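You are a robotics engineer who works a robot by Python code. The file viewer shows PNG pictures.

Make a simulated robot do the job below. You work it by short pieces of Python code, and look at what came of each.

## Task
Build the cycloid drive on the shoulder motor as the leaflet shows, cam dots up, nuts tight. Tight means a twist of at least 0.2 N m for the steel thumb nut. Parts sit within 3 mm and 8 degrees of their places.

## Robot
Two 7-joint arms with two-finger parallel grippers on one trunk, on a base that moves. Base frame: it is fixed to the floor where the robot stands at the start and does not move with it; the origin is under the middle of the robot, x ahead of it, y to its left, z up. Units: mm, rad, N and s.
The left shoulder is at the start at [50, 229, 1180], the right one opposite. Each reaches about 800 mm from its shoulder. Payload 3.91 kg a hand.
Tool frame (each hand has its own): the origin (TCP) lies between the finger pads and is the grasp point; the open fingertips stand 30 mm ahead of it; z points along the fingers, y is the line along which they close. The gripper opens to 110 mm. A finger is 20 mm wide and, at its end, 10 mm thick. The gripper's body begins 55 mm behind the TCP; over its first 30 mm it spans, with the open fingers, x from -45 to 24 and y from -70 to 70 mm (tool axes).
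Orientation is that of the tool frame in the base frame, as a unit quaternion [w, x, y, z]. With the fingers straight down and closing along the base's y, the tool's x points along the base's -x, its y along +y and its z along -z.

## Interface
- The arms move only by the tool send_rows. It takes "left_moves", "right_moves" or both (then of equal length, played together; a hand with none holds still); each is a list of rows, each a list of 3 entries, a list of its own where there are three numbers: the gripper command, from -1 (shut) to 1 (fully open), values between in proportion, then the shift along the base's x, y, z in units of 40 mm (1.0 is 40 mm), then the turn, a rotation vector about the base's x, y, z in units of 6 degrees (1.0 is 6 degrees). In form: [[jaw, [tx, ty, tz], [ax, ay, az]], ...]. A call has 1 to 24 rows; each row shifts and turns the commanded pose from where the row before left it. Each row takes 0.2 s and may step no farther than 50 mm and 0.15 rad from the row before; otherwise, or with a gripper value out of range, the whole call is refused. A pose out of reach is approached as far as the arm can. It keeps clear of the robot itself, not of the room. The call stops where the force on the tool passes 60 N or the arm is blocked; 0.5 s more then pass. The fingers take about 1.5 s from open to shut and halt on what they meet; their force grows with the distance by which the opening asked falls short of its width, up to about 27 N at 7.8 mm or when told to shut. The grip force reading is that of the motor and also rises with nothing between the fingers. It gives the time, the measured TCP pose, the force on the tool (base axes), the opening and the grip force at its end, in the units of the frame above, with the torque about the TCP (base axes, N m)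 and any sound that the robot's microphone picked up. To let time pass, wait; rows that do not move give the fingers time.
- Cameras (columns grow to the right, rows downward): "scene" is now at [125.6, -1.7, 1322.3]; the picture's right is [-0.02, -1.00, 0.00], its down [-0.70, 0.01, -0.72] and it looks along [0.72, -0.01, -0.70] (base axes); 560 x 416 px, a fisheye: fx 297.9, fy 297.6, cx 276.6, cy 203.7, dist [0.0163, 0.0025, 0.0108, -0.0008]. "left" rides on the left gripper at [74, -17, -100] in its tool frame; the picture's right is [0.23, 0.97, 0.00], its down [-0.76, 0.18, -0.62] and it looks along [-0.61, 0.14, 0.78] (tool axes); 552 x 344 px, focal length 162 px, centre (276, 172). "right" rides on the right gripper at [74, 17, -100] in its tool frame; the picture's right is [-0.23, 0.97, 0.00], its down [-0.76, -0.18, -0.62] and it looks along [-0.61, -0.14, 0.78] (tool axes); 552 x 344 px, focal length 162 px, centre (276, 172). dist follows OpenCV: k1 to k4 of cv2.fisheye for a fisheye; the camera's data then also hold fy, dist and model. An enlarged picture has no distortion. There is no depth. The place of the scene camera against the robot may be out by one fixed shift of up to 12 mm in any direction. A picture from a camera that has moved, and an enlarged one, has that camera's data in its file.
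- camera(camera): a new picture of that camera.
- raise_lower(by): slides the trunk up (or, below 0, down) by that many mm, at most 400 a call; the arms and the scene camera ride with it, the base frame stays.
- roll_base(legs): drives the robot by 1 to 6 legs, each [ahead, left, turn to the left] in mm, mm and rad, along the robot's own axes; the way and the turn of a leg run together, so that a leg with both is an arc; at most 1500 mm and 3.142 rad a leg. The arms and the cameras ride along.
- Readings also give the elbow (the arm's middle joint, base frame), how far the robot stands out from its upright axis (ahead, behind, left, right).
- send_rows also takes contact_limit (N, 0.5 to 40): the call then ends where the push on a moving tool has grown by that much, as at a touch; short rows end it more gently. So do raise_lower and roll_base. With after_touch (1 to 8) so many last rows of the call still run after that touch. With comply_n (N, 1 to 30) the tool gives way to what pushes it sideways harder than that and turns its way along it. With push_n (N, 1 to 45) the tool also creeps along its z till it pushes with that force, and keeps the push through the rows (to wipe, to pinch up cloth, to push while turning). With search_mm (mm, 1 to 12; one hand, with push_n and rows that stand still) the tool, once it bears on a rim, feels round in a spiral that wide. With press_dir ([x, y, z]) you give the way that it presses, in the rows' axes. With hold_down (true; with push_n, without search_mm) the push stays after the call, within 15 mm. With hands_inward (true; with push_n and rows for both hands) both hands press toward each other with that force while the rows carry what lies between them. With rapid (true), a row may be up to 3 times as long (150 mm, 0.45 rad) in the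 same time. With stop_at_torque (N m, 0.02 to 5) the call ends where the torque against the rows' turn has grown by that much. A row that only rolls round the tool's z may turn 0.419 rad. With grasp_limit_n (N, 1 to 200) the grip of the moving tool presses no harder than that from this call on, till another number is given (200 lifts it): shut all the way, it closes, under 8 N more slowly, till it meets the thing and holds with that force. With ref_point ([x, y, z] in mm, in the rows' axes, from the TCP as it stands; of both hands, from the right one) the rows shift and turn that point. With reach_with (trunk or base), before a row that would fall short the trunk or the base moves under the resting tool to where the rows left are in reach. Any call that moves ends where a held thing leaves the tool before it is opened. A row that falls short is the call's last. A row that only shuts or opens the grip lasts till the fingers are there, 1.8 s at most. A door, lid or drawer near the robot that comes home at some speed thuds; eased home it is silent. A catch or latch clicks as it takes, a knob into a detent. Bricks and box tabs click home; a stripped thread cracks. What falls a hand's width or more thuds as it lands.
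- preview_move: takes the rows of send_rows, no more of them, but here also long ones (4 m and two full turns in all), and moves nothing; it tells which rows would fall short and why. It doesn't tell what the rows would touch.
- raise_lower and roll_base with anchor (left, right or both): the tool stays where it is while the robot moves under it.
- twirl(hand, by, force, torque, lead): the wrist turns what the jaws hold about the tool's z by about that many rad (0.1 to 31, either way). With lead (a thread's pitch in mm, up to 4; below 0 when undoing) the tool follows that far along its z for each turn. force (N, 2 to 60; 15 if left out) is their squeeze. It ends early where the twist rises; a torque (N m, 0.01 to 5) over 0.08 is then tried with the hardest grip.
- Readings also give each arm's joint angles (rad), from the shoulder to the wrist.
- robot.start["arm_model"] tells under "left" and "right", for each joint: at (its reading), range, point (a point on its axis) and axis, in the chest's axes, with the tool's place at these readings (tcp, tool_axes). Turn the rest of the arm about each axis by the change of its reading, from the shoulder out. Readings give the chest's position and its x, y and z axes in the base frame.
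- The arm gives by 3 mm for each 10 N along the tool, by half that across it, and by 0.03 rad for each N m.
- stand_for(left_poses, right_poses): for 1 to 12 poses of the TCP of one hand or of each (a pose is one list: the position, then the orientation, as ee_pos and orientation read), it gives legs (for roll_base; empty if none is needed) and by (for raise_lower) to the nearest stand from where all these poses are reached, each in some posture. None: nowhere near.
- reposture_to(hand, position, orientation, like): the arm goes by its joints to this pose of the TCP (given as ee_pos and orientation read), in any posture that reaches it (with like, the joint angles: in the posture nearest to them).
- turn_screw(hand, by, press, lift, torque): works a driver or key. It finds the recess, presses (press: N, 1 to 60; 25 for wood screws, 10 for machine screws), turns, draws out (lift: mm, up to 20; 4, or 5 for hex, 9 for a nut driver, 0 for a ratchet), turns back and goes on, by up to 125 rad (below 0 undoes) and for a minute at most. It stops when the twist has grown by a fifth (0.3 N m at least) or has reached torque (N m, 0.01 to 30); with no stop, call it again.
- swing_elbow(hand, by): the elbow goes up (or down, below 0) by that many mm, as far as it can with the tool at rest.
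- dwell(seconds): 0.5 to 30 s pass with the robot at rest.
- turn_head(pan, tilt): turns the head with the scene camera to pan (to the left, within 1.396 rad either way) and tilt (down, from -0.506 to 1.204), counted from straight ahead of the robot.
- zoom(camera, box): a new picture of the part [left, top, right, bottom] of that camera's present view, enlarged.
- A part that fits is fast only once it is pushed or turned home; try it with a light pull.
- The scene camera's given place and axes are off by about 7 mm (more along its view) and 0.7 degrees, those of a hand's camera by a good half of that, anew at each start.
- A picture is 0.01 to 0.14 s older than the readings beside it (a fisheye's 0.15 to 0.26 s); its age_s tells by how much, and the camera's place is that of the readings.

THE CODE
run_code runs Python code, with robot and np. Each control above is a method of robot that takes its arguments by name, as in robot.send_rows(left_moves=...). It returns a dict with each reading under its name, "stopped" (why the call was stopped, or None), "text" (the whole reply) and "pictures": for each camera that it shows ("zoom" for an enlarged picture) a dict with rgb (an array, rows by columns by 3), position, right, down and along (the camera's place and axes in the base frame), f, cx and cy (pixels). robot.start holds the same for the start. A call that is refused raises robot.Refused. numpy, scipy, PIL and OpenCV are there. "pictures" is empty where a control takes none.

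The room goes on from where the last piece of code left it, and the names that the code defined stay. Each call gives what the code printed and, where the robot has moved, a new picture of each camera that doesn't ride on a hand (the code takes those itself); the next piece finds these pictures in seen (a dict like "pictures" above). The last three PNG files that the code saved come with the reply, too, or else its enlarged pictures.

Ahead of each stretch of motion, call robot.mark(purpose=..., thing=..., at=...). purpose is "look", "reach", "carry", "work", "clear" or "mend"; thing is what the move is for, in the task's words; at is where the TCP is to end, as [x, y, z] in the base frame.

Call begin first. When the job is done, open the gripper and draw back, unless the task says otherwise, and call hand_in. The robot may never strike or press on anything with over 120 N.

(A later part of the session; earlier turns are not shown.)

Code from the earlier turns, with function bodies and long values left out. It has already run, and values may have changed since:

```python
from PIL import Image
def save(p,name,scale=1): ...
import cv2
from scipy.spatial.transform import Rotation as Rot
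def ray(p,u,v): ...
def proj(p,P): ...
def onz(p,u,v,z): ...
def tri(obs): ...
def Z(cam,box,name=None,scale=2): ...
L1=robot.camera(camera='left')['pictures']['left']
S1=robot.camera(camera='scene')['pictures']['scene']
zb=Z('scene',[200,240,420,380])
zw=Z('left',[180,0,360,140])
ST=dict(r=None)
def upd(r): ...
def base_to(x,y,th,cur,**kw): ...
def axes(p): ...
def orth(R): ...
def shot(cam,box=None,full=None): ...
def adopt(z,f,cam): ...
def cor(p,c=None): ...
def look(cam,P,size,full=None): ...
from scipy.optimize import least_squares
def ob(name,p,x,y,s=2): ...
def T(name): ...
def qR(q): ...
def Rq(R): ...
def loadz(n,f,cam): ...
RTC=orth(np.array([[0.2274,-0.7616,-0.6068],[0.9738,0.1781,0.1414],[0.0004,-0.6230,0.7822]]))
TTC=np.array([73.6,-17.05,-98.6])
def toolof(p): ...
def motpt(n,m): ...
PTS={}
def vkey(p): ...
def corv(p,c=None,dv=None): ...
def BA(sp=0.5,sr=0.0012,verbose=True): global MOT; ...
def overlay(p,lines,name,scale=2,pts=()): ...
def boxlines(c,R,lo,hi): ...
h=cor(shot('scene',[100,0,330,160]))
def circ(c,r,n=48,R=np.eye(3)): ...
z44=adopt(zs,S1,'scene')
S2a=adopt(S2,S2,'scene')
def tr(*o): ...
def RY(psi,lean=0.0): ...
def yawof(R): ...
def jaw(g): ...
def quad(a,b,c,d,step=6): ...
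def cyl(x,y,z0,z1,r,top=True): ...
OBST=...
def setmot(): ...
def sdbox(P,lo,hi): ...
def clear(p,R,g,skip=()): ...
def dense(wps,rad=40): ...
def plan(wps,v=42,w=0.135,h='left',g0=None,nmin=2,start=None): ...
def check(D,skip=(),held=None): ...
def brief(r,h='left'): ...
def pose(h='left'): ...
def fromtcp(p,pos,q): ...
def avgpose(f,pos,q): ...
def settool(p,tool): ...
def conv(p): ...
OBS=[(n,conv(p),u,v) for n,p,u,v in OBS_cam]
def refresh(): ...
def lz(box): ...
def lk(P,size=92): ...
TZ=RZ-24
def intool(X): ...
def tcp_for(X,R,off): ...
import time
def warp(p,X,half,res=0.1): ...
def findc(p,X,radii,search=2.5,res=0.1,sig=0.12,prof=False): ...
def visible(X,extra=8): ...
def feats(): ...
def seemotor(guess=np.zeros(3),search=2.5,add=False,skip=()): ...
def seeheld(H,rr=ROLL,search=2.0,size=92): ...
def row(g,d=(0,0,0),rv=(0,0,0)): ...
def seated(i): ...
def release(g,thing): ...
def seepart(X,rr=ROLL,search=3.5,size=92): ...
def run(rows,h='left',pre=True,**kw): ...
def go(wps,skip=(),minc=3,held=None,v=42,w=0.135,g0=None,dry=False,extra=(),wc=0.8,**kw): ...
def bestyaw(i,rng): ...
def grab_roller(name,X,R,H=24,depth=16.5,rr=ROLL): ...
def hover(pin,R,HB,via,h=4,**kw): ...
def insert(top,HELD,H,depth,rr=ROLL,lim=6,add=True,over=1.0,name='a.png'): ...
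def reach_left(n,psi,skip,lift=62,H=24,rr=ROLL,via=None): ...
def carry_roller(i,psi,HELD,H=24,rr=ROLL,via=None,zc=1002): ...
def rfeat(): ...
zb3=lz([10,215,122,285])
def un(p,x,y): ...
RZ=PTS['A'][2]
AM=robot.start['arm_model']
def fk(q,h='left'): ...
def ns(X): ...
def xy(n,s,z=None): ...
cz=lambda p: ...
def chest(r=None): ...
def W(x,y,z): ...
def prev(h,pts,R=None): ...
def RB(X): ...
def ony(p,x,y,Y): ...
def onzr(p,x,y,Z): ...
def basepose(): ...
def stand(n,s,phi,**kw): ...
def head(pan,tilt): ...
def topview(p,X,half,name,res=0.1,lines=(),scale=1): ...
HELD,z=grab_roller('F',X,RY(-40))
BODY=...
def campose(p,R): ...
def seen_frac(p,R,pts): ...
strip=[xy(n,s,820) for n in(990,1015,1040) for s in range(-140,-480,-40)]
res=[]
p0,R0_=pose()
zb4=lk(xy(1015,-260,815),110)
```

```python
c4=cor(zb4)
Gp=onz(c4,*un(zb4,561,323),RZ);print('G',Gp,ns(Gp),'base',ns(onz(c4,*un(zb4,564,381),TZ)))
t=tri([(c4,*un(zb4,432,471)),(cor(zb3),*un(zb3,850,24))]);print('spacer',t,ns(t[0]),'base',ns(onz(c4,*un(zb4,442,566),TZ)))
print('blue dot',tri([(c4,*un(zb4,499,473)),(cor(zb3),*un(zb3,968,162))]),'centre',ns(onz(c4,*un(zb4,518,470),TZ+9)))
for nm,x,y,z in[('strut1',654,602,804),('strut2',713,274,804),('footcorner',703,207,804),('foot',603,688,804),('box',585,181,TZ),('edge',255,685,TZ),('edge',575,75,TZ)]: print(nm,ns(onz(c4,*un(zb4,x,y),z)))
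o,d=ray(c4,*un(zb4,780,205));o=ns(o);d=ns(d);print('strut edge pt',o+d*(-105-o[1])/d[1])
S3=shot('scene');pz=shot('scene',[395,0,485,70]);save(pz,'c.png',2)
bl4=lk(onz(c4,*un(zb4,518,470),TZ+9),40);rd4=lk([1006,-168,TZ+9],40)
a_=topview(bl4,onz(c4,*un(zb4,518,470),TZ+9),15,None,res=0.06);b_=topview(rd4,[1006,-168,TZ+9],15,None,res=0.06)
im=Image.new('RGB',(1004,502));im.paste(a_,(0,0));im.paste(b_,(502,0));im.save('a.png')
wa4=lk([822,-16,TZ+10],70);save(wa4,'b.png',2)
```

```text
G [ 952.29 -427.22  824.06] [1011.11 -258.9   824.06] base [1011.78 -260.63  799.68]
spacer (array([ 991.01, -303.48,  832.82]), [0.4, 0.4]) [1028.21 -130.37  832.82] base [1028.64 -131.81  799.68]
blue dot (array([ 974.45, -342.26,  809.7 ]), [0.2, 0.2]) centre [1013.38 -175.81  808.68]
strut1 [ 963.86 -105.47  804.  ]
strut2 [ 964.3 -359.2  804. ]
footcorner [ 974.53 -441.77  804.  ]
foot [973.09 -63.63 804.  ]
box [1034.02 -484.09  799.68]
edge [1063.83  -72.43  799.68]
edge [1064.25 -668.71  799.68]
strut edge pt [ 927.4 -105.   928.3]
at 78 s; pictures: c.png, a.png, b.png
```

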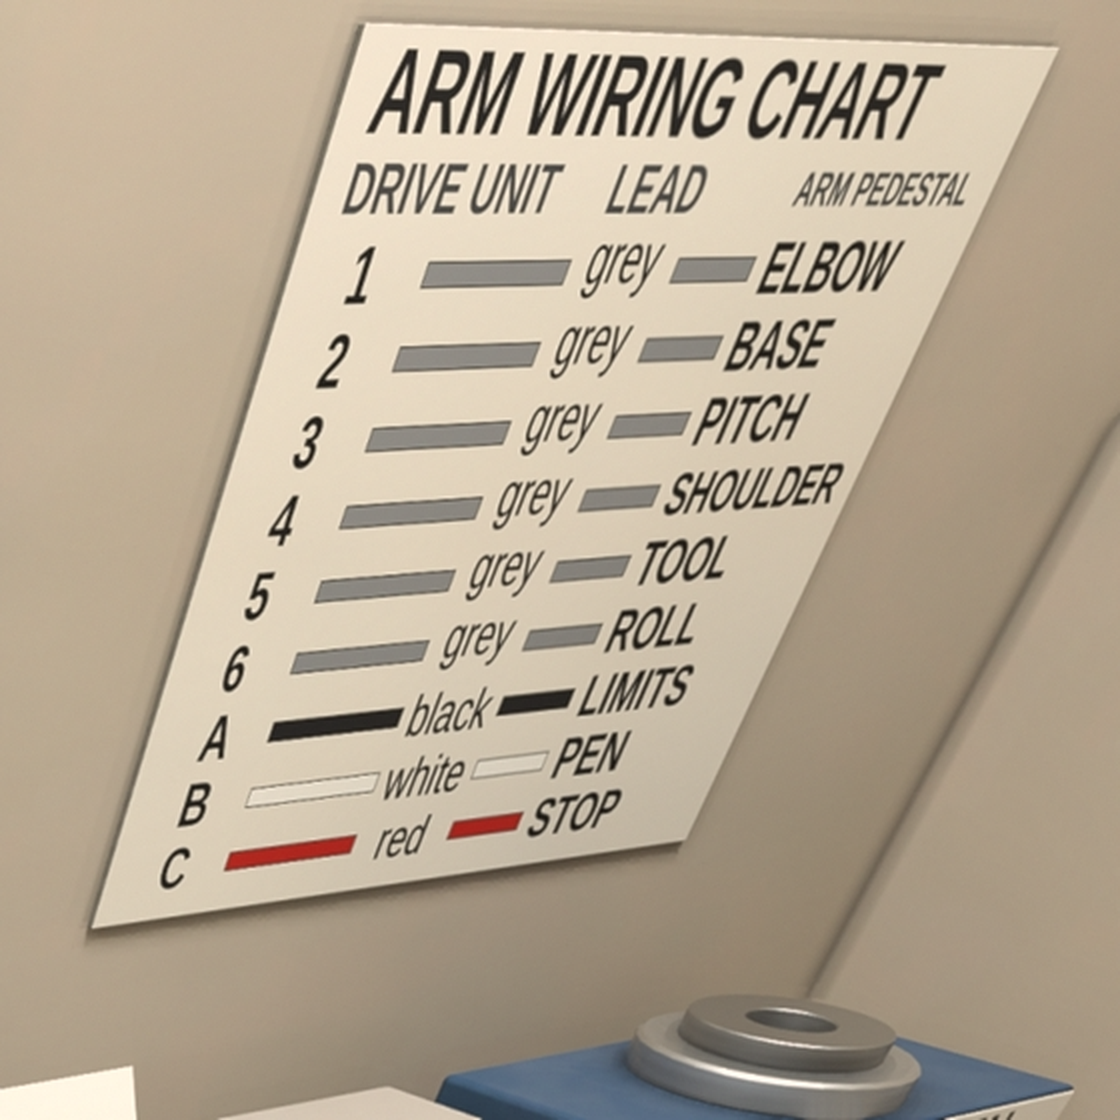

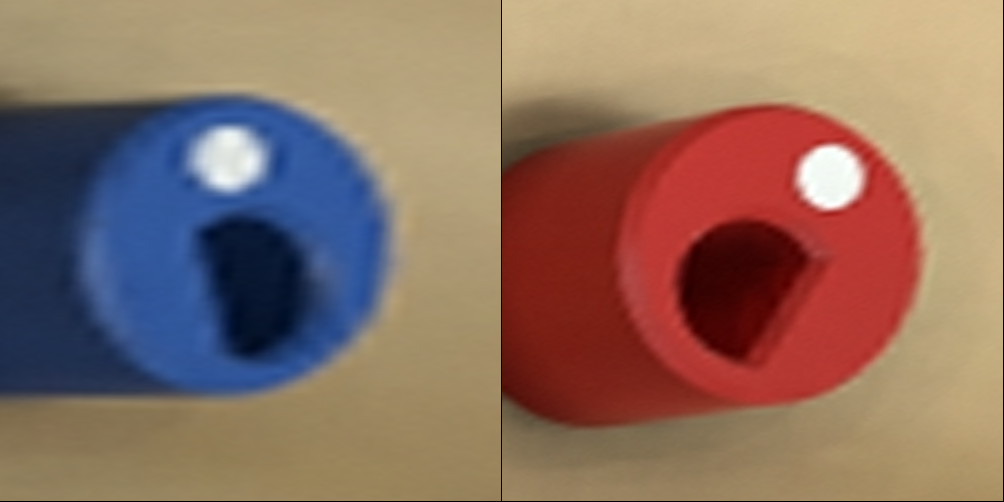

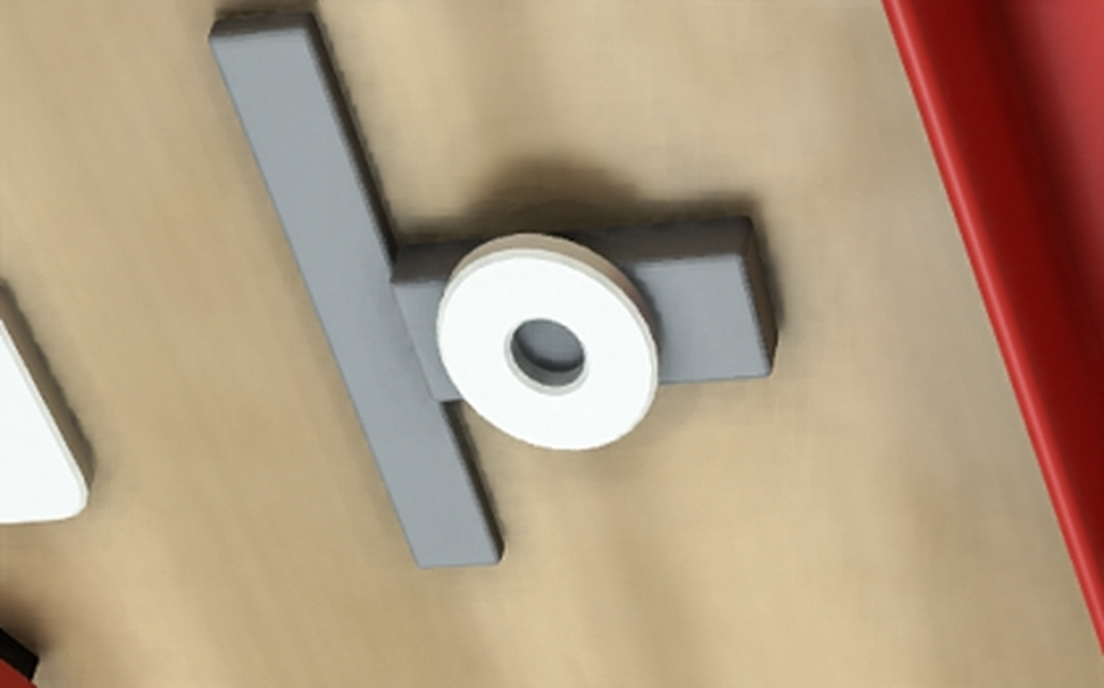

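```python
PTS['G']=Gp.copy();SCp=np.array([991.0,-303.5,RZ+7.6])
print('wall poster',[ns(tri([(cor(pz),92/2,928/2),(cor(adopt(S1,S1,'scene')),488,80),(cor(S2a),766/2,72/2)])[0])])
left=carry_roller(6,-68,HELD,via=[(xy(730,30,1012),RY(-78),0,70)])
s=look('scene',[610,-188,915],80);save(s,'b.png',2)
```

```text
wall poster [array([1075.62, -561.39, 1071.94])]
14 rows; clear [(10.6, 'T2', 'tip', (578.0, -206.0, 973.0)), (15.2, 'roll5', 'tip', (578.0, -206.0, 959.0)), (15.3, 'P6', 'tip', (578.0, -206.0, 959.0)), (35.0, 'roll0', 'tip', (579.0, -205.0, 979.0))]
t 81.5 pos [578.2, -207.2, 958.8] yaw -68.1 tilt [-0.09  0.48] F [0.3, -0.1, 0.2] Tq [0.0, -0.01, -0.01] gap 12.4 grip 27.0 q [-0.871, 2.288, 0.422, 1.646, 2.049, -1.014, 0.949] | left joints allow a turn about the tool's z of: [4.014, -2.269]
   cam-tool [ 577.46 -207.07  959.63] yaw -68.16 tilt [-0.15  0.37] move err [-0.64 -0.81  0.65]
   cmd-meas [ 0.76  0.71 -0.23]
motor offset [-0.55 -0.58  0.94] yaw 0.05 {'R0': 0.32, 'R1': 0.22, 'P2': 0.26, 'R3': 0.33, 'R4': 0.22, 'T0': 0.11, 'T1': 0.1}
held [ 0.69 -0.01 17.24] score 0.38
err [ 0.58  0.11 -3.46] applied [ 0.19 -0.25 -3.34]
t 83.2 pos [580.3, -205.2, 932.0] yaw -67.7 tilt [-0.29  0.19] F [0.0, -0.7, 1.9] Tq [0.01, -0.04, -0.01] gap 12.4 grip 27.2 q [-0.937, 2.297, 0.421, 1.634, 2.032, -0.953, 0.962] | left joints allow a turn about the tool's z of: [4.014, -2.269]
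   cam-tool [ 579.61 -206.06  932.68] yaw -67.63 tilt [-0.26  0.22] move err [ 1.96  1.26 -1.11]
   cmd-meas [-0.84 -0.38  0.61]
left to go -2.5
at 83 s; pictures: scene, a.png, b.png
```

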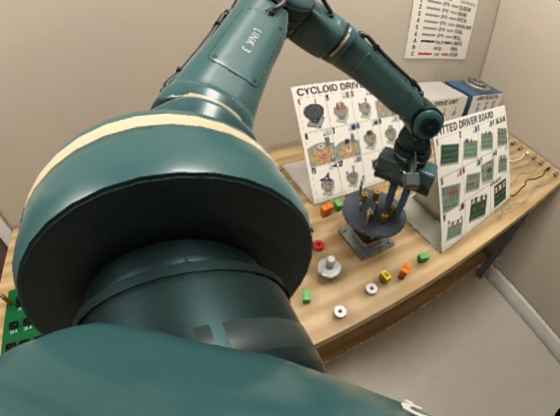

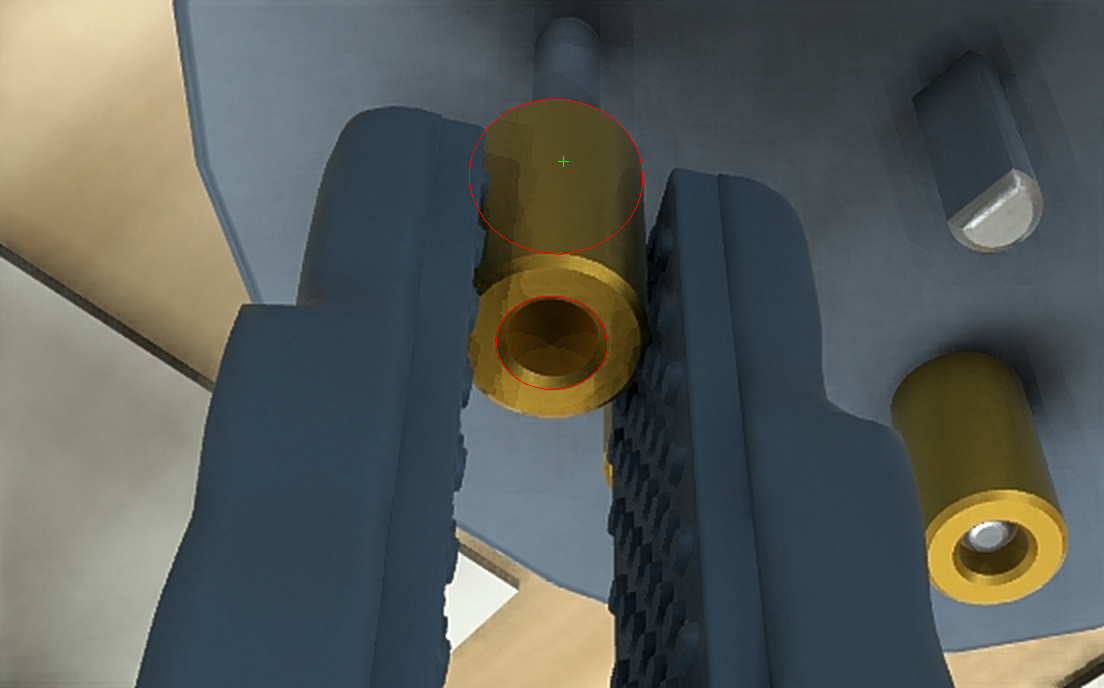

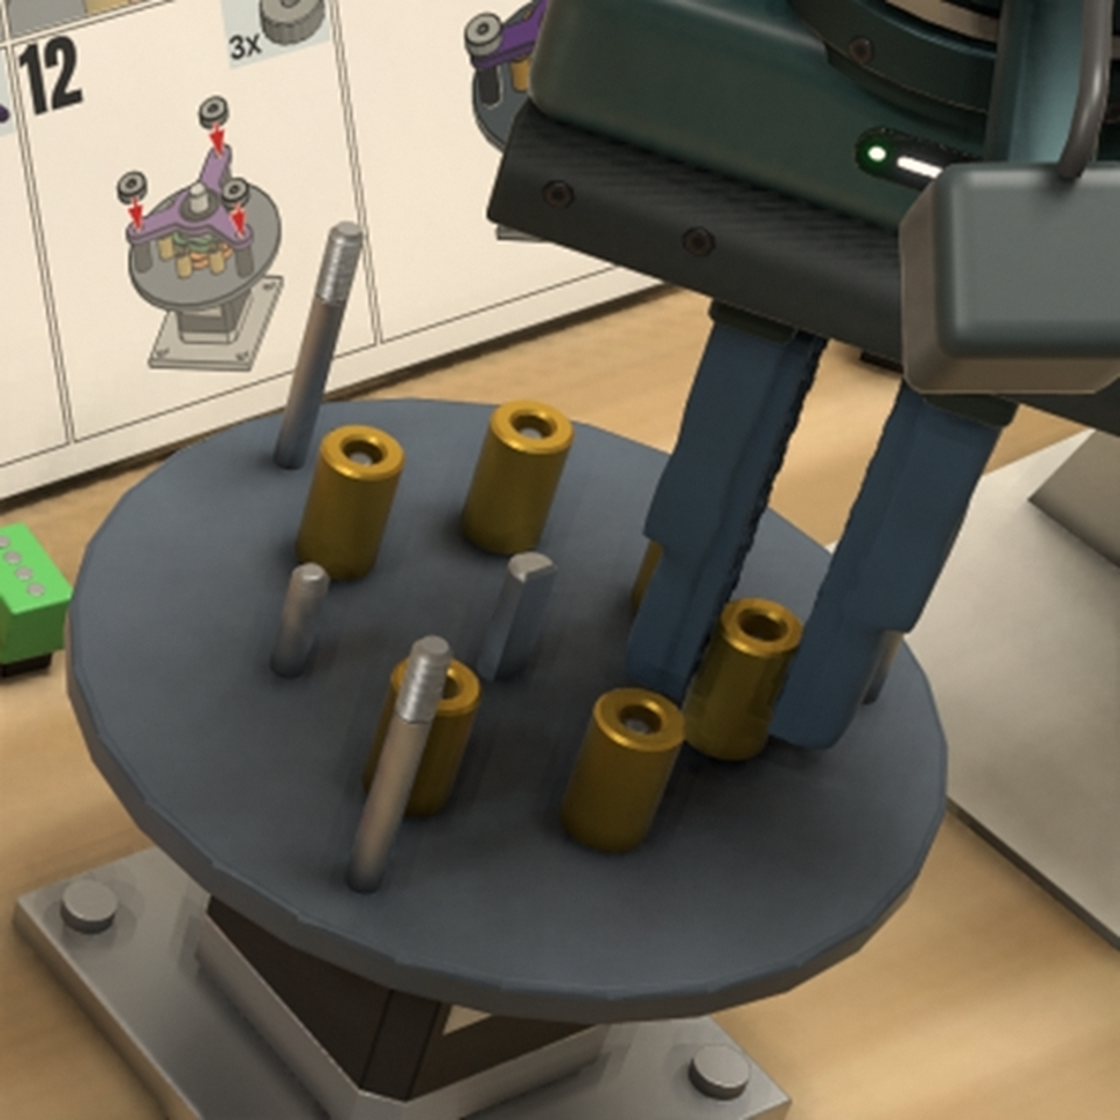

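```python
release(21,'brass roller');seated(6)
def armpts(q=None,cC=None):
    c,C=cC or chest();q=ST['r']['left_joint angles'] if q is None else q
    p,R,pts,axs=fk(q);return c+C@p,C@R,c+pts@C.T,axs@C.T
p,R,pts,axs=armpts()
za=shot('scene',[265,0,455,150]);ca=cor(za)
def tube(a,b,r,cam):
    m=np.cross(b-a,(a+b)/2-cam['position']);m/=np.linalg.norm(m);return [np.array([a+m*r,b+m*r]),np.array([a-m*r,b-m*r])]
Ls=[np.array([pts[3],pts[5],p])]+[(l,(0,255,0)) for l in tube(pts[3],pts[5],25,ca)]+[(l,(255,255,0)) for l in tube(pts[3],pts[5],35,ca)]+[(l,(0,255,255)) for l in tube(pts[5],p,35,ca)]
overlay(ca,Ls,'a.png',pts=[pts[5]+(pts[3]-pts[5])*t/300 for t in(0,50,100,150)])
zt=shot('scene',[280,65,420,205]);save(zt,'b.png',2)
```

```text
t 83.8 pos [578.8, -206.2, 932.0] yaw -67.6 tilt [-0.22  0.29] F [-0.1, 0.0, -0.8] Tq [0.03, -0.02, -0.01] gap 20.5 grip 0.1 q [-0.941, 2.297, 0.419, 1.634, 2.03, -0.951, 0.963] | left_mean force: [-0.12, 0.02, 0.9] | left joints allow a turn about the tool's z of: [4.014, -2.269]
   cam-tool [ 579.07 -206.32  932.11] yaw -67.60 tilt [-0.21  0.3 ] move err [-0.54 -0.26 -0.57]
   cmd-meas [-0.21 -0.08  0.82]
at 84 s; pictures: scene, a.png, b.png
```

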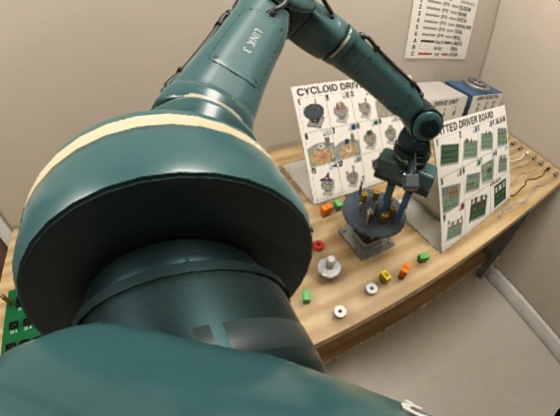

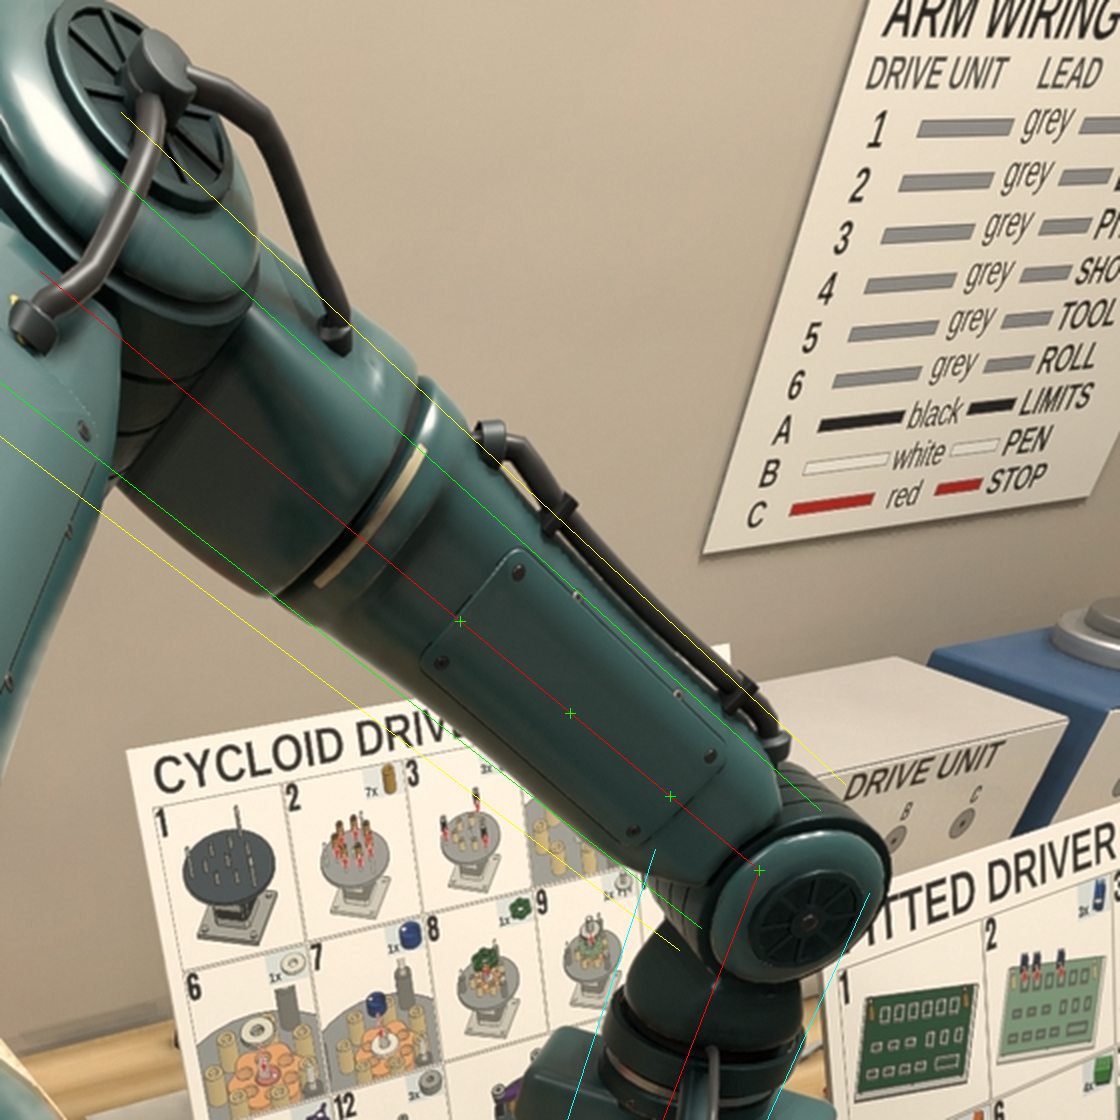

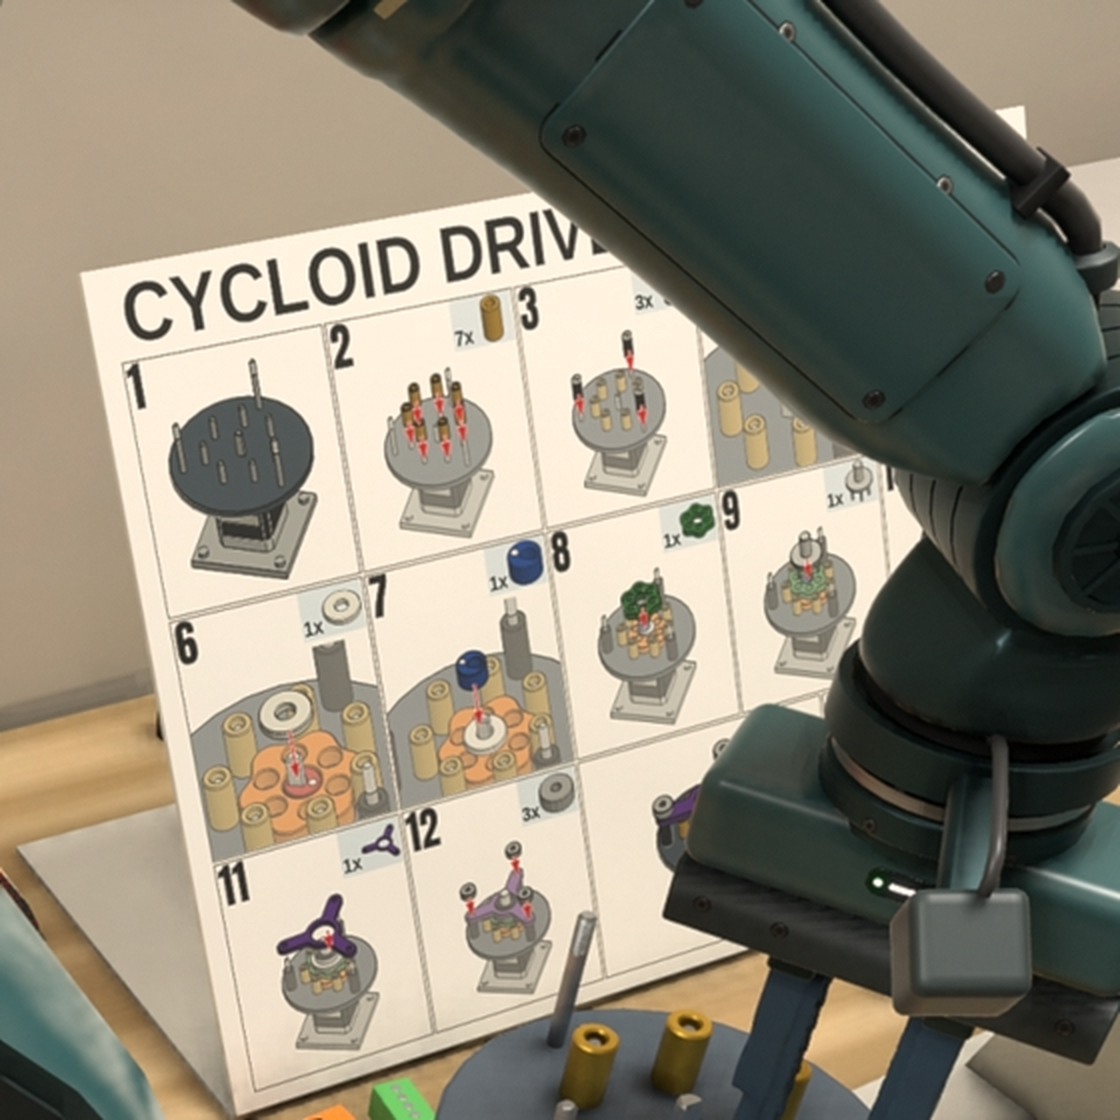

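```python
tl=tri([(cor(zt),82/2,272/2),(corv(z44),105/2,312/2),(h,591/2,608/2)]);tr_=tri([(cor(zt),1024/2,106/2),(corv(z44),1015/2,358/2),(corv(S2a),746/2,111/2)]);print(ns(tl[0]),tl[1],ns(tr_[0]),tr_[1])
LT=ns(tl[0])
def Q4(*P,step=6): return quad(*[xy(*p) for p in P],step=step)
OBST['cyc']=np.vstack([Q4((788,-23,800),(788,-442,800),(LT[0]+o,-442,LT[2]-o/2),(LT[0]+o,-23,LT[2]-o/2),step=5) for o in(0,3)])
OBST['cycfoot']=Q4((788,-23,804),(788,-442,804),(974,-442,804),(974,-23,804))
OBST['strut']=np.vstack([Q4((790,s,804),(964,s,804),(905,s,1010),(900,s,1010),step=5) for s in(-105,-109,-359)])
OBST['wall']=Q4((1077,-520,800),(1077,800,800),(1077,800,1400),(1077,-520,1400),step=8)
OBST['box']=np.vstack([Q4((830,-484,800),(1034,-484,800),(1034,-484,1010),(830,-484,1010),step=10),Q4((830,-484,1010),(1034,-484,1010),(1034,-750,1010),(830,-750,1010),step=15)])
BLp=xy(1013.4,-175.8,TZ+9);RDp=np.array([1006,-168.5,TZ+9])
OBST['G']=cyl(Gp[0],Gp[1],TZ,TZ+24,7);OBST['SC']=cyl(SCp[0],SCp[1],TZ,TZ+32,8);OBST['blue']=cyl(BLp[0],BLp[1],TZ,TZ+9,9);OBST['red']=cyl(RDp[0],RDp[1],TZ,TZ+9,9)
f4=cor(ST['f']);cb=cor(settool(ST['f'],zb4['tool']))
tc=[ns(onz(cb,x/2,y/2,TZ+28)) for x,y in[(548,105),(718,50),(712,225),(578,240)]];print('tray',tc)
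bd=onz(cb,641/2,259/2,TZ+22);print('blue driver',ns(bd));OBST['bdrv']=cyl(bd[0],bd[1],TZ,TZ+30,17)
OBST['tray']=Q4(*[(t[0],t[1],TZ+30) for t in tc],step=8)
def segd(P,a,b):
    t=np.clip((P-a)@(b-a)/((b-a)@(b-a)),0,1);return np.linalg.norm(P-a-t[:,None]*(b-a),axis=1)
def parts_d(P0,p,R,pts,axs,g):
    P=(P0-p)@R;A=P.copy();A[:,1]=np.abs(A[:,1]);w=max(55,g/2+16)
    return {'tip':sdbox(A,[-10,g/2,8],[10,g/2+10,30]),'fing':sdbox(A,[-11,g/2,-55],[11,g/2+15,8]),
      'body':np.minimum(sdbox(P,[-25,-w,-107],[25,w,-55]),sdbox(P,[-45,-30,-107],[0,30,-55])),'cam':sdbox((P-TTC)@RTC,[-15,-15,-28],[15,15,3]),
      'wrist':np.minimum(np.maximum(np.linalg.norm(P[:,:2],axis=1)-34,np.abs(P[:,2]+148)-42),segd(P0,pts[5]-axs[5]*12,pts[5]+axs[5]*12)-31),
      'fore':segd(P0,pts[3],pts[5])-26,'elbow':segd(P0,pts[3],pts[3]+(pts[5]-pts[3])*0.3)-40,'upper':segd(P0,pts[1],pts[3])-48}
def armclear(q,cC,g,skip=(),only=None):
    p,R,pts,axs=armpts(q,cC);out=[]
    for n,O in OBST.items():
        if n in skip or (only and n not in only): continue
        D=parts_d(O,p,R,pts,axs,g);k=min(D,key=lambda k:D[k].min());out.append((round(float(D[k].min()),1),n,k))
    return sorted(out)
def chestat(n,s,phi,z): return xy(n,s,z),Rot.from_euler('z',phi-9.8,degrees=True).as_matrix()
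LIM=np.array(AM['left']['range'])
from scipy.optimize import minimize
def solve(X,zt,skip,lean,seed,nb=248,phi=-72,fix=None):
    "X: part axis (xy); zt: height of the fingertips' lowest corner"
    names=[n for n in['cyc','strut','wall','SC','blue','G','cycfoot','board','bdrv','red'] if n not in skip]
    P0=np.vstack([OBST[n] for n in names]);a=ns(X);P0=P0[np.linalg.norm(P0[:,:2]-xy(950,a[1]+80),axis=1)<330]
    def un_(x): return x[:7],chestat(nb,x[7]*100,phi,x[8]*100)
    def geo(x): return armpts(*un_(x))
    def eq(x):
        p,R,_,_=geo(x);le=np.arccos(-R[2,2]);c=p+R[:,2]*30;low=c[2]-10*abs(R[2,0]);hz=R[:,2].copy();hz[2]=0
        g=c-hz*4
        return np.array([(g[0]-X[0])/10,(g[1]-X[1])/10,(low-zt)/10,R[2,1]*10,(R[2,0]*10-np.sin(np.radians(lean))*10)])
    def ineq(x):
        p,R,pts,axs=geo(x);D=parts_d(P0,p,R,pts,axs,24);return np.array([(D[k].min()-x[9])/10 for k in D])
    b=[(l+.12,u-.12) for l,u in LIM];b[3]=(0.45,2.4);b+=[(fix[0]/100,)*2 if fix else(-5,4),(fix[1]/100,)*2 if fix else(10.6,12.7),(-50,30)]
    s=minimize(lambda x:-x[9]/10,seed,method='SLSQP',bounds=b,constraints=[{'type':'eq','fun':eq},{'type':'ineq','fun':ineq}],options={'maxiter':60})
    if np.abs(eq(s.x)).max()>0.05: return None
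    return s.x
def show(x,skip,nb=248,phi=-72):
    cC=chestat(nb,x[7]*100,phi,x[8]*100);p,R,pts,_=armpts(x[:7],cC)
    print('  s %.0f z %.0f yaw %.0f lean %.0f q'%(x[7]*100,x[8]*100,yawof(R),np.degrees(np.arcsin(-R[2,0]))),x[:7],'elbow',np.round(ns(pts[3])),armclear(x[:7],cC,24,skip)[:3])
rng=np.random.default_rng(0);t0=time.time()
for lean in[0,-15,-45,-60,45,60]:
    best=[]
    for k in range(5):
        seed=np.array([rng.uniform(-.5,2.5),rng.uniform(1.2,2),rng.uniform(-2,1),0.9,rng.uniform(-2.5,2.5),rng.choice([-1,1]),rng.uniform(-2,2),-2.5 if abs(lean)<20 else 0,12,0])
        x=solve(Gp,TZ+14,('G',),lean,seed)
        if x is not None: best.append(x)
    print('lean',lean,round(time.time()-t0))
    for x in sorted(best,key=lambda x:-x[9])[:2]: show(x,('G',))
```

```text
[ 930.31  -23.91 1065.16] [0.4, 0.4, 0.6] [ 928.17 -440.58 1065.34] [0.4, 1.1, 0.7]
tray [array([870.44, 189.92, 827.68]), array([975.2 , 208.79, 827.68]), array([1007.68,   76.21,  827.68]), array([882.28,  64.19, 827.68])]
blue driver [948.65  26.92 821.68]
code63:40: RuntimeWarning: invalid value encountered in arccos
  p,R,_,_=geo(x);le=np.arccos(-R[2,2]);c=p+R[:,2]*30;low=c[2]-10*abs(R[2,0]);hz=R[:,2].copy();hz[2]=0
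lean 0 91
  s -330 z 1270 yaw -49 lean 0 q [ 1.12  1.43 -2.45  0.75 -0.35  0.79  2.5 ] elbow [ 785. -254. 1232.] [(2.8, 'cyc', 'fore'), (11.6, 'wall', 'body'), (18.3, 'cycfoot', 'tip')]
  s -497 z 1223 yaw 35 lean 0 q [ 2.85  2.13 -1.69  0.48  0.4  -1.47  0.49] elbow [ 729. -350. 1081.] [(-23.3, 'cyc', 'fore'), (-2.5, 'board', 'upper'), (9.5, 'wall', 'body')]
lean -15 172
  s -382 z 1237 yaw 93 lean 15 q [-0.21  1.48 -0.67  0.75  1.97 -1.07  2.17] elbow [ 776. -270. 1195.] [(-4.8, 'cyc', 'fore'), (1.2, 'wall', 'body'), (19.7, 'cycfoot', 'tip')]
lean -45 261
  s -359 z 1145 yaw 8 lean 45 q [ 1.9   2.23 -2.21  1.75 -2.69  1.09 -1.59] elbow [ 672. -100. 1077.] [(-21.8, 'cyc', 'wrist'), (12.0, 'strut', 'cam'), (24.2, 'board', 'upper')]
  s 10 z 1061 yaw -69 lean 45 q [-0.42  1.91 -0.28  1.43 -0.85  0.17  2.88] elbow [ 779.   70. 1142.] [(-23.6, 'cyc', 'fore'), (-20.7, 'strut', 'fore'), (18.7, 'cycfoot', 'tip')]
lean -60 348
  s -70 z 1060 yaw -94 lean 60 q [ 2.61  2.   -2.45  1.18  2.12 -0.95 -1.2 ] elbow [739.  87. 951.] [(-0.8, 'cyc', 'fore'), (-0.8, 'strut', 'cam'), (0.9, 'cycfoot', 'cam')]
  s -413 z 1077 yaw 42 lean 60 q [ 0.67  0.34  2.01  1.02  2.74 -1.03  2.69] elbow [ 649. -515.  847.] [(-47.0, 'board', 'upper'), (-28.9, 'boardfoot', 'elbow'), (-10.6, 'cycfoot', 'body')]
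lean 45 446
  s -244 z 1068 yaw 169 lean -45 q [ 0.72  0.3   2.18  1.01 -1.29  1.45 -2.7 ] elbow [ 639. -363.  841.] [(-46.4, 'board', 'upper'), (-37.4, 'boardfoot', 'elbow'), (5.1, 'cycfoot', 'fing')]
  s -107 z 1110 yaw 148 lean -45 q [ 0.19  0.63 -0.12  0.49 -2.11 -1.49 -0.14] elbow [675. -91. 868.] [(-46.8, 'plate', 'upper'), (-43.8, 'shaft', 'upper'), (-40.5, 'roll4', 'upper')]
lean 60 524
  s -29 z 1060 yaw 156 lean -60 q [0.17 0.27 0.57 1.15 0.62 0.75 2.57] elbow [590. -40. 771.] [(-19.5, 'plate', 'upper'), (-5.1, 'cycfoot', 'fing'), (4.8, 'N2', 'upper')]
  s 143 z 1060 yaw 141 lean -60 q [ 1.25  1.14 -1.53  1.29 -2.74  0.86  1.48] elbow [ 784.  116. 1015.] [(-21.8, 'cyc', 'wrist'), (0.7, 'strut', 'fore'), (20.5, 'cycfoot', 'fing')]
at 84 s; pictures: none, as the robot has not moved
```

```python
def ik(p,R,cC,q0,elb=None,w=0.02):
    def res(q):
        P,Q,pts,_=armpts(q,cC);r=list(P-p)+list(Rot.from_matrix(Q@R.T).as_rotvec()*200)+list((q-q0)*0.05)
        if elb is not None: r+=list((pts[3]-elb)*w)
        return np.array(r)
    s=least_squares(res,np.clip(q0,LIM[:,0]+.02,LIM[:,1]-.02),bounds=(LIM[:,0]+.01,LIM[:,1]-.01),max_nfev=60)
    return s.x,float(np.linalg.norm(res(s.x)[:6]))
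q0=np.array([0,1.6,-1.57,.9,0,1,0.]);near=('cyc','wall','strut')
print(ns(chest()[0]),ns(basepose()[:2]))
for nb in[245,253,260]:
  for zc in[1200,1235,1280]:
    cC=chestat(nb,-209,-90,zc);out=[]
    for ds in[0,60,120]:
        q,e=ik(np.array([Gp[0],Gp[1],TZ+17+30]),RY(-99.8),cC,q0,xy(780,-259+ds,1330));out.append((round(float(ns(armpts(q,cC)[2][3])[1]+259)),armclear(q,cC,24,('G',),near)[0][0]))
    print(nb,zc,out,q,round(e,2))
```

```text
[ 234.67  365.17 1178.7 ] [236.97 365.97]
245 1200 [(0, 4.2), (33, 3.1), (59, 0.5)] [ 1.09  1.82 -2.19  0.95 -0.66  0.87  1.87] 0.09
245 1235 [(0, 4.9), (31, 3.7), (41, 3.0)] [ 1.35  1.73 -2.56  0.85 -0.5   0.83  1.79] 0.2
245 1280 [(0, 3.3), (27, 2.2), (46, -0.3)] [-0.89  1.33 -0.11  0.67 -0.74  0.88  1.82] 0.13
253 1200 [(0, 6.9), (35, 5.8), (64, 3.0)] [ 1.05  1.84 -2.14  1.01 -0.68  0.84  1.9 ] 0.08
253 1235 [(0, 7.8), (34, 6.7), (53, 4.7)] [ 1.35  1.78 -2.48  0.91 -0.63  0.81  1.86] 0.15
253 1280 [(0, 7.0), (31, 5.7), (54, 2.8)] [-1.04  1.33  0.04  0.75 -0.78  0.84  1.86] 0.11
260 1200 [(0, 9.1), (37, 7.9), (67, 5.0)] [ 1.01  1.86 -2.11  1.06 -0.7   0.82  1.92] 0.07
260 1235 [(0, 10.2), (35, 9.1), (50, 7.7)] [ 1.18  1.77 -2.37  0.97 -0.57  0.77  1.85] 0.16
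260 1280 [(0, 9.8), (29, 8.8), (31, 8.6)] [-1.14  1.44 -0.14  0.81 -0.42  0.75  1.75] 0.2
at 84 s; pictures: none, as the robot has not moved
```

```python
p0,R0_=pose()
robot.mark(purpose='reach',thing='seventh brass roller behind the leaflet',at=[float(Gp[0]),float(Gp[1]),float(TZ+47)])
go([(p0+[0,0,85],R0_,21,30),(xy(740,90,1100),RY(-85),26,110),(xy(830,315,1135),RY(-99.8),26)],skip=('roll6',),v=46)
print(ns(ST['r']['left_elbow']),armclear(ST['r']['left_joint angles'],chest(),26)[:2])
r=stand(243,-209,-90)
print('chest',ns(chest()[0]),'elbow',ns(r['left_elbow']),'tcp',ns(pose()[0]))
save(ST['f'],'a.png',2)
```

```text
14 rows; clear [(8.4, 'roll5', 'tip', (579.0, -206.0, 933.0)), (8.9, 'T2', 'fing', (579.0, -206.0, 933.0)), (9.2, 'plate', 'tip', (579.0, -206.0, 933.0)), (11.2, 'shaft', 'tip', (579.0, -206.0, 938.0))]
t 87.3 pos [871.6, 167.1, 1133.8] yaw -100.0 tilt [-0.01 -0.16] F [-0.8, -0.5, 0.3] Tq [-0.02, -0.04, -0.02] gap 24.5 grip 0.1 q [1.258, 2.56, -1.117, 1.871, 1.909, -1.747, -0.599] | left joints allow a turn about the tool's z of: [2.443, -3.491]
   cam-tool [ 871.45  167.29 1134.19] yaw -100.05 tilt [-0.05 -0.19] move err [-0.22 -1.9  -0.15]
   cmd-meas [0.01 1.28 0.68]
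[ 650.51  545.08 1263.  ] [(191.8, 'wall', 'body'), (296.3, 'tray', 'tip')]
base ns [235.19 354.5 ] phi -90.5 stopped stopped in leg 1: the robot was blocked (the scanner: something stands in the base's way); the commanded pose is now the measured one [446.0, 295.0, 652.0, 590.0] chest [292.2, 313.5, 1177.8]
t 89.7 pos [869.0, 160.3, 1133.3] yaw -100.0 tilt [-0.01 -0.16] F [0.6, 0.2, -0.4] Tq [0.01, 0.01, 0.0] gap 24.5 grip 0.1 q [1.257, 2.559, -1.115, 1.871, 1.909, -1.747, -0.597] STOP stopped in leg 1: the robot was blocked (the scanner: something stands in the base's way); the commanded pose is now the measured one | stops so far: 1 | stopped in leg 1: the robot was blocked (the scanner: something stands in the base's way); the commanded pose is now the measured one
chest [ 234.58  358.66 1177.8 ] elbow [ 649.77  540.59 1263.5 ] tcp [ 829.81  306.42 1134.09]
at 90 s; pictures: scene, a.png
```

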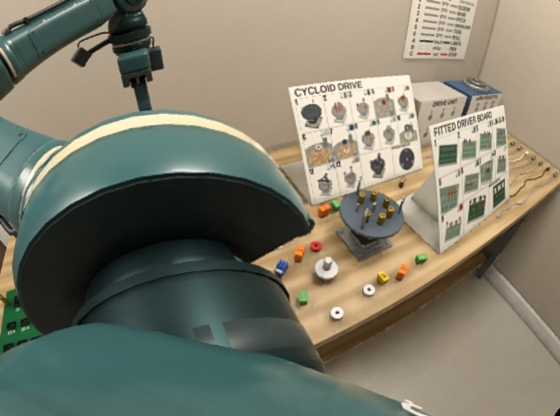

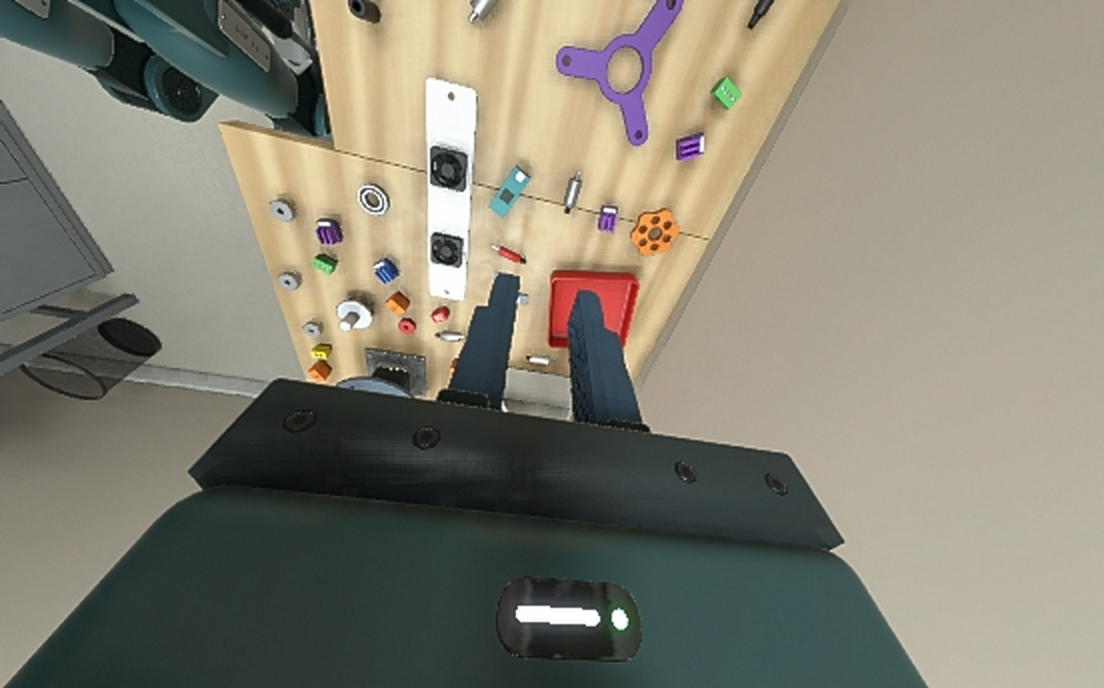

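```python
zl5=lz([60,0,200,87]);Image.fromarray(zl5['rgb'][::-1,::-1]).resize((1104,688),Image.LANCZOS).save('a.png')
zb_=adopt(zb,S1,'scene');zw_=settool(adopt(zw,L1,'left'),toolof(OBS[[o[0] for o in OBS].index('SA')][1]))
for nm,a_,b_ in [('low shelf',(228,593),(515,512)),('mid shelf',(197,440),(498,590)),('leg foot outer',(195,686),(551,468))]:
    t=tri([(corv(zb_),a_[0]/2,a_[1]/2),(corv(zw_),b_[0]/2,b_[1]/2)]);print(nm,ns(t[0]),t[1])
print('leg foot corners',[ns(onz(corv(zw_),x/2,y/2,0)) for x,y in[(551,468),(529,462)]],ns(onz(corv(zb_),195/2,686/2,0)))
print('low shelf edge',ns(onz(corv(zb_),1100/2,725/2,200)),ns(onz(corv(zb_),600/2,640/2,200)))
print(ST['r']['text'])
```

```text
low shelf [554.86 219.53 136.41] [0.8, 0.8]
mid shelf [552.69 218.52 432.54] [1.1, 1.1]
leg foot outer [512.55 252.96   4.25] [0.1, 0.1]
leg foot corners [array([513.41, 253.29,   0.  ]), array([518.53, 219.98,   0.  ])] [513.95 253.67   0.  ]
low shelf edge [ 538.12 -517.57  200.  ] [ 542.41 -113.85  200.  ]
time_s: 89.7
left_ee_pos: [869.0, 160.3, 1133.3]
left_orientation: [0.001, 0.766, 0.643, -0.001]
left_wrist_force: [0.6, 0.2, -0.4]
left_torque: [0.01, 0.01, 0.0]
left_finger_gap: 24.5
left_grip_force: 0.1
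left_joint angles: [1.257, 2.559, -1.115, 1.871, 1.909, -1.747, -0.597]
left_elbow: [732.3, 422.1, 1263.5]
right_ee_pos: [-109.0, 109.5, 1041.0]
right_orientation: [-0.21, 0.725, 0.607, 0.247]
right_wrist_force: [0.2, -0.5, 0.0]
right_torque: [0.0, 0.0, 0.01]
right_finger_gap: 109.9
right_grip_force: 0.0
right_joint angles: [2.26, 1.276, -2.325, 2.007, -1.031, 1.941, -2.447]
right_elbow: [-247.7, 266.5, 1231.4]
trunk travel left (down, up): [-398.0, 105.0]
robot x, y, heading: [292.1, 309.3, -1.75]
stands out: [446.0, 295.0, 652.0, 590.0]
chest position: [292.2, 313.5, 1177.8]
chest axes: [[-0.1766, -0.9843, 0.0], [0.9843, -0.1766, 0.0], [0.0, 0.0, 1.0]]
head pan, tilt: [1.15, 0.75]
stops so far: 1
stopped in leg 1: the robot was blocked (the scanner: something stands in the base's way); the commanded pose is now the measured one
at 90 s; pictures: a.png
```

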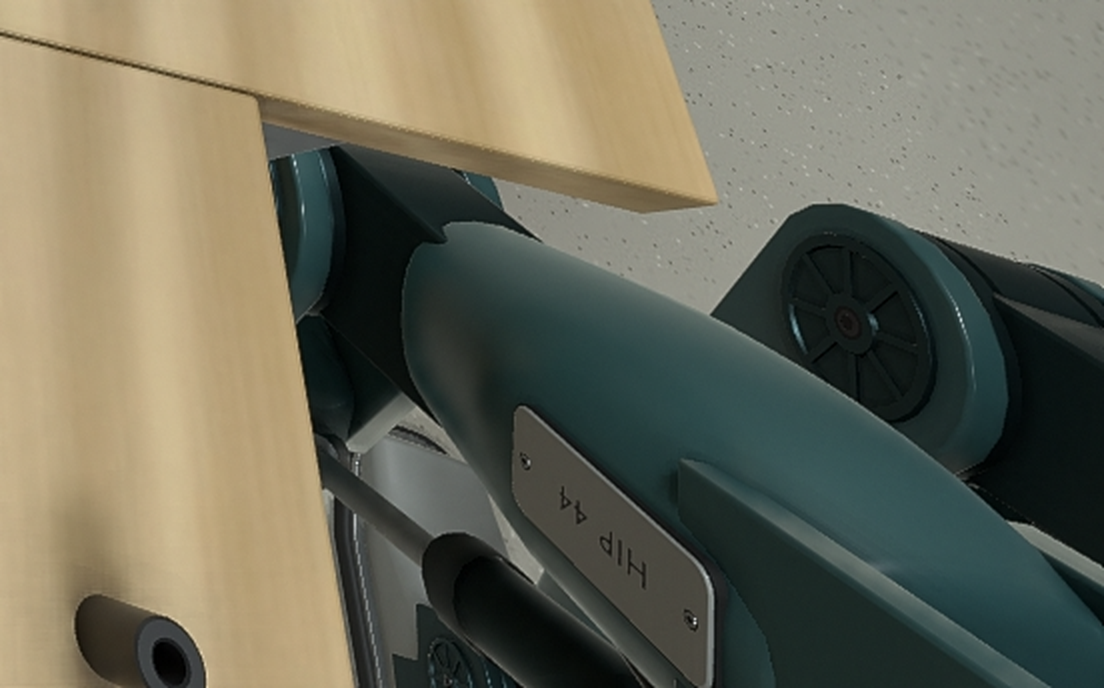

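```python
def walk(pts,phi_end=None,**kw):
    "straight legs through (n,s) points; the turn to phi_end is spread over the last leg"
    x,y,th=basepose();cur=np.array([x,y]);legs=[]
    for i,(n,s) in enumerate(pts):
        X=xy(n,s);d=X-cur;c,sn=np.cos(th),np.sin(th);d=np.array([c*d[0]+sn*d[1],-sn*d[0]+c*d[1]])
        t=(np.radians(phi_end-9.8)-th) if (phi_end is not None and i==len(pts)-1) else 0.
        if abs(t)>1e-3: d=np.linalg.solve(np.array([[np.sin(t),-(1-np.cos(t))],[1-np.cos(t),np.sin(t)]])/t,d)
        legs.append([float(d[0]),float(d[1]),float(t)]);cur=X;th+=t
    r=upd(robot.roll_base(legs=legs,**kw));refresh();ST['cmd']=pose()[0].copy();x,y,th=basepose()
    print('base',ns([x,y]),'phi %.1f'%(np.degrees(th)+9.8),'chest',ns(chest()[0]),'elbow',ns(r['left_elbow']),'tcp',ns(pose()[0]));print(brief(r));return r
r=walk([(203,300),(203,160),(246,-209)],-90)
save(ST['f'],'a.png',2)
```

```text
base [ 246.84 -211.17] phi -90.0 chest [ 245.85 -214.79 1178.8 ] elbow [ 658.14  -28.39 1264.8 ] tcp [ 840.88 -262.06 1133.66]
t 93.9 pos [783.8, -401.5, 1133.2] yaw -99.7 tilt [ 0.07 -0.09] F [0.3, -0.3, -0.5] Tq [-0.01, -0.01, 0.0] gap 24.5 grip 0.1 q [1.257, 2.559, -1.115, 1.871, 1.909, -1.747, -0.597] | stops so far: 1
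at 94 s; pictures: scene, a.png
```

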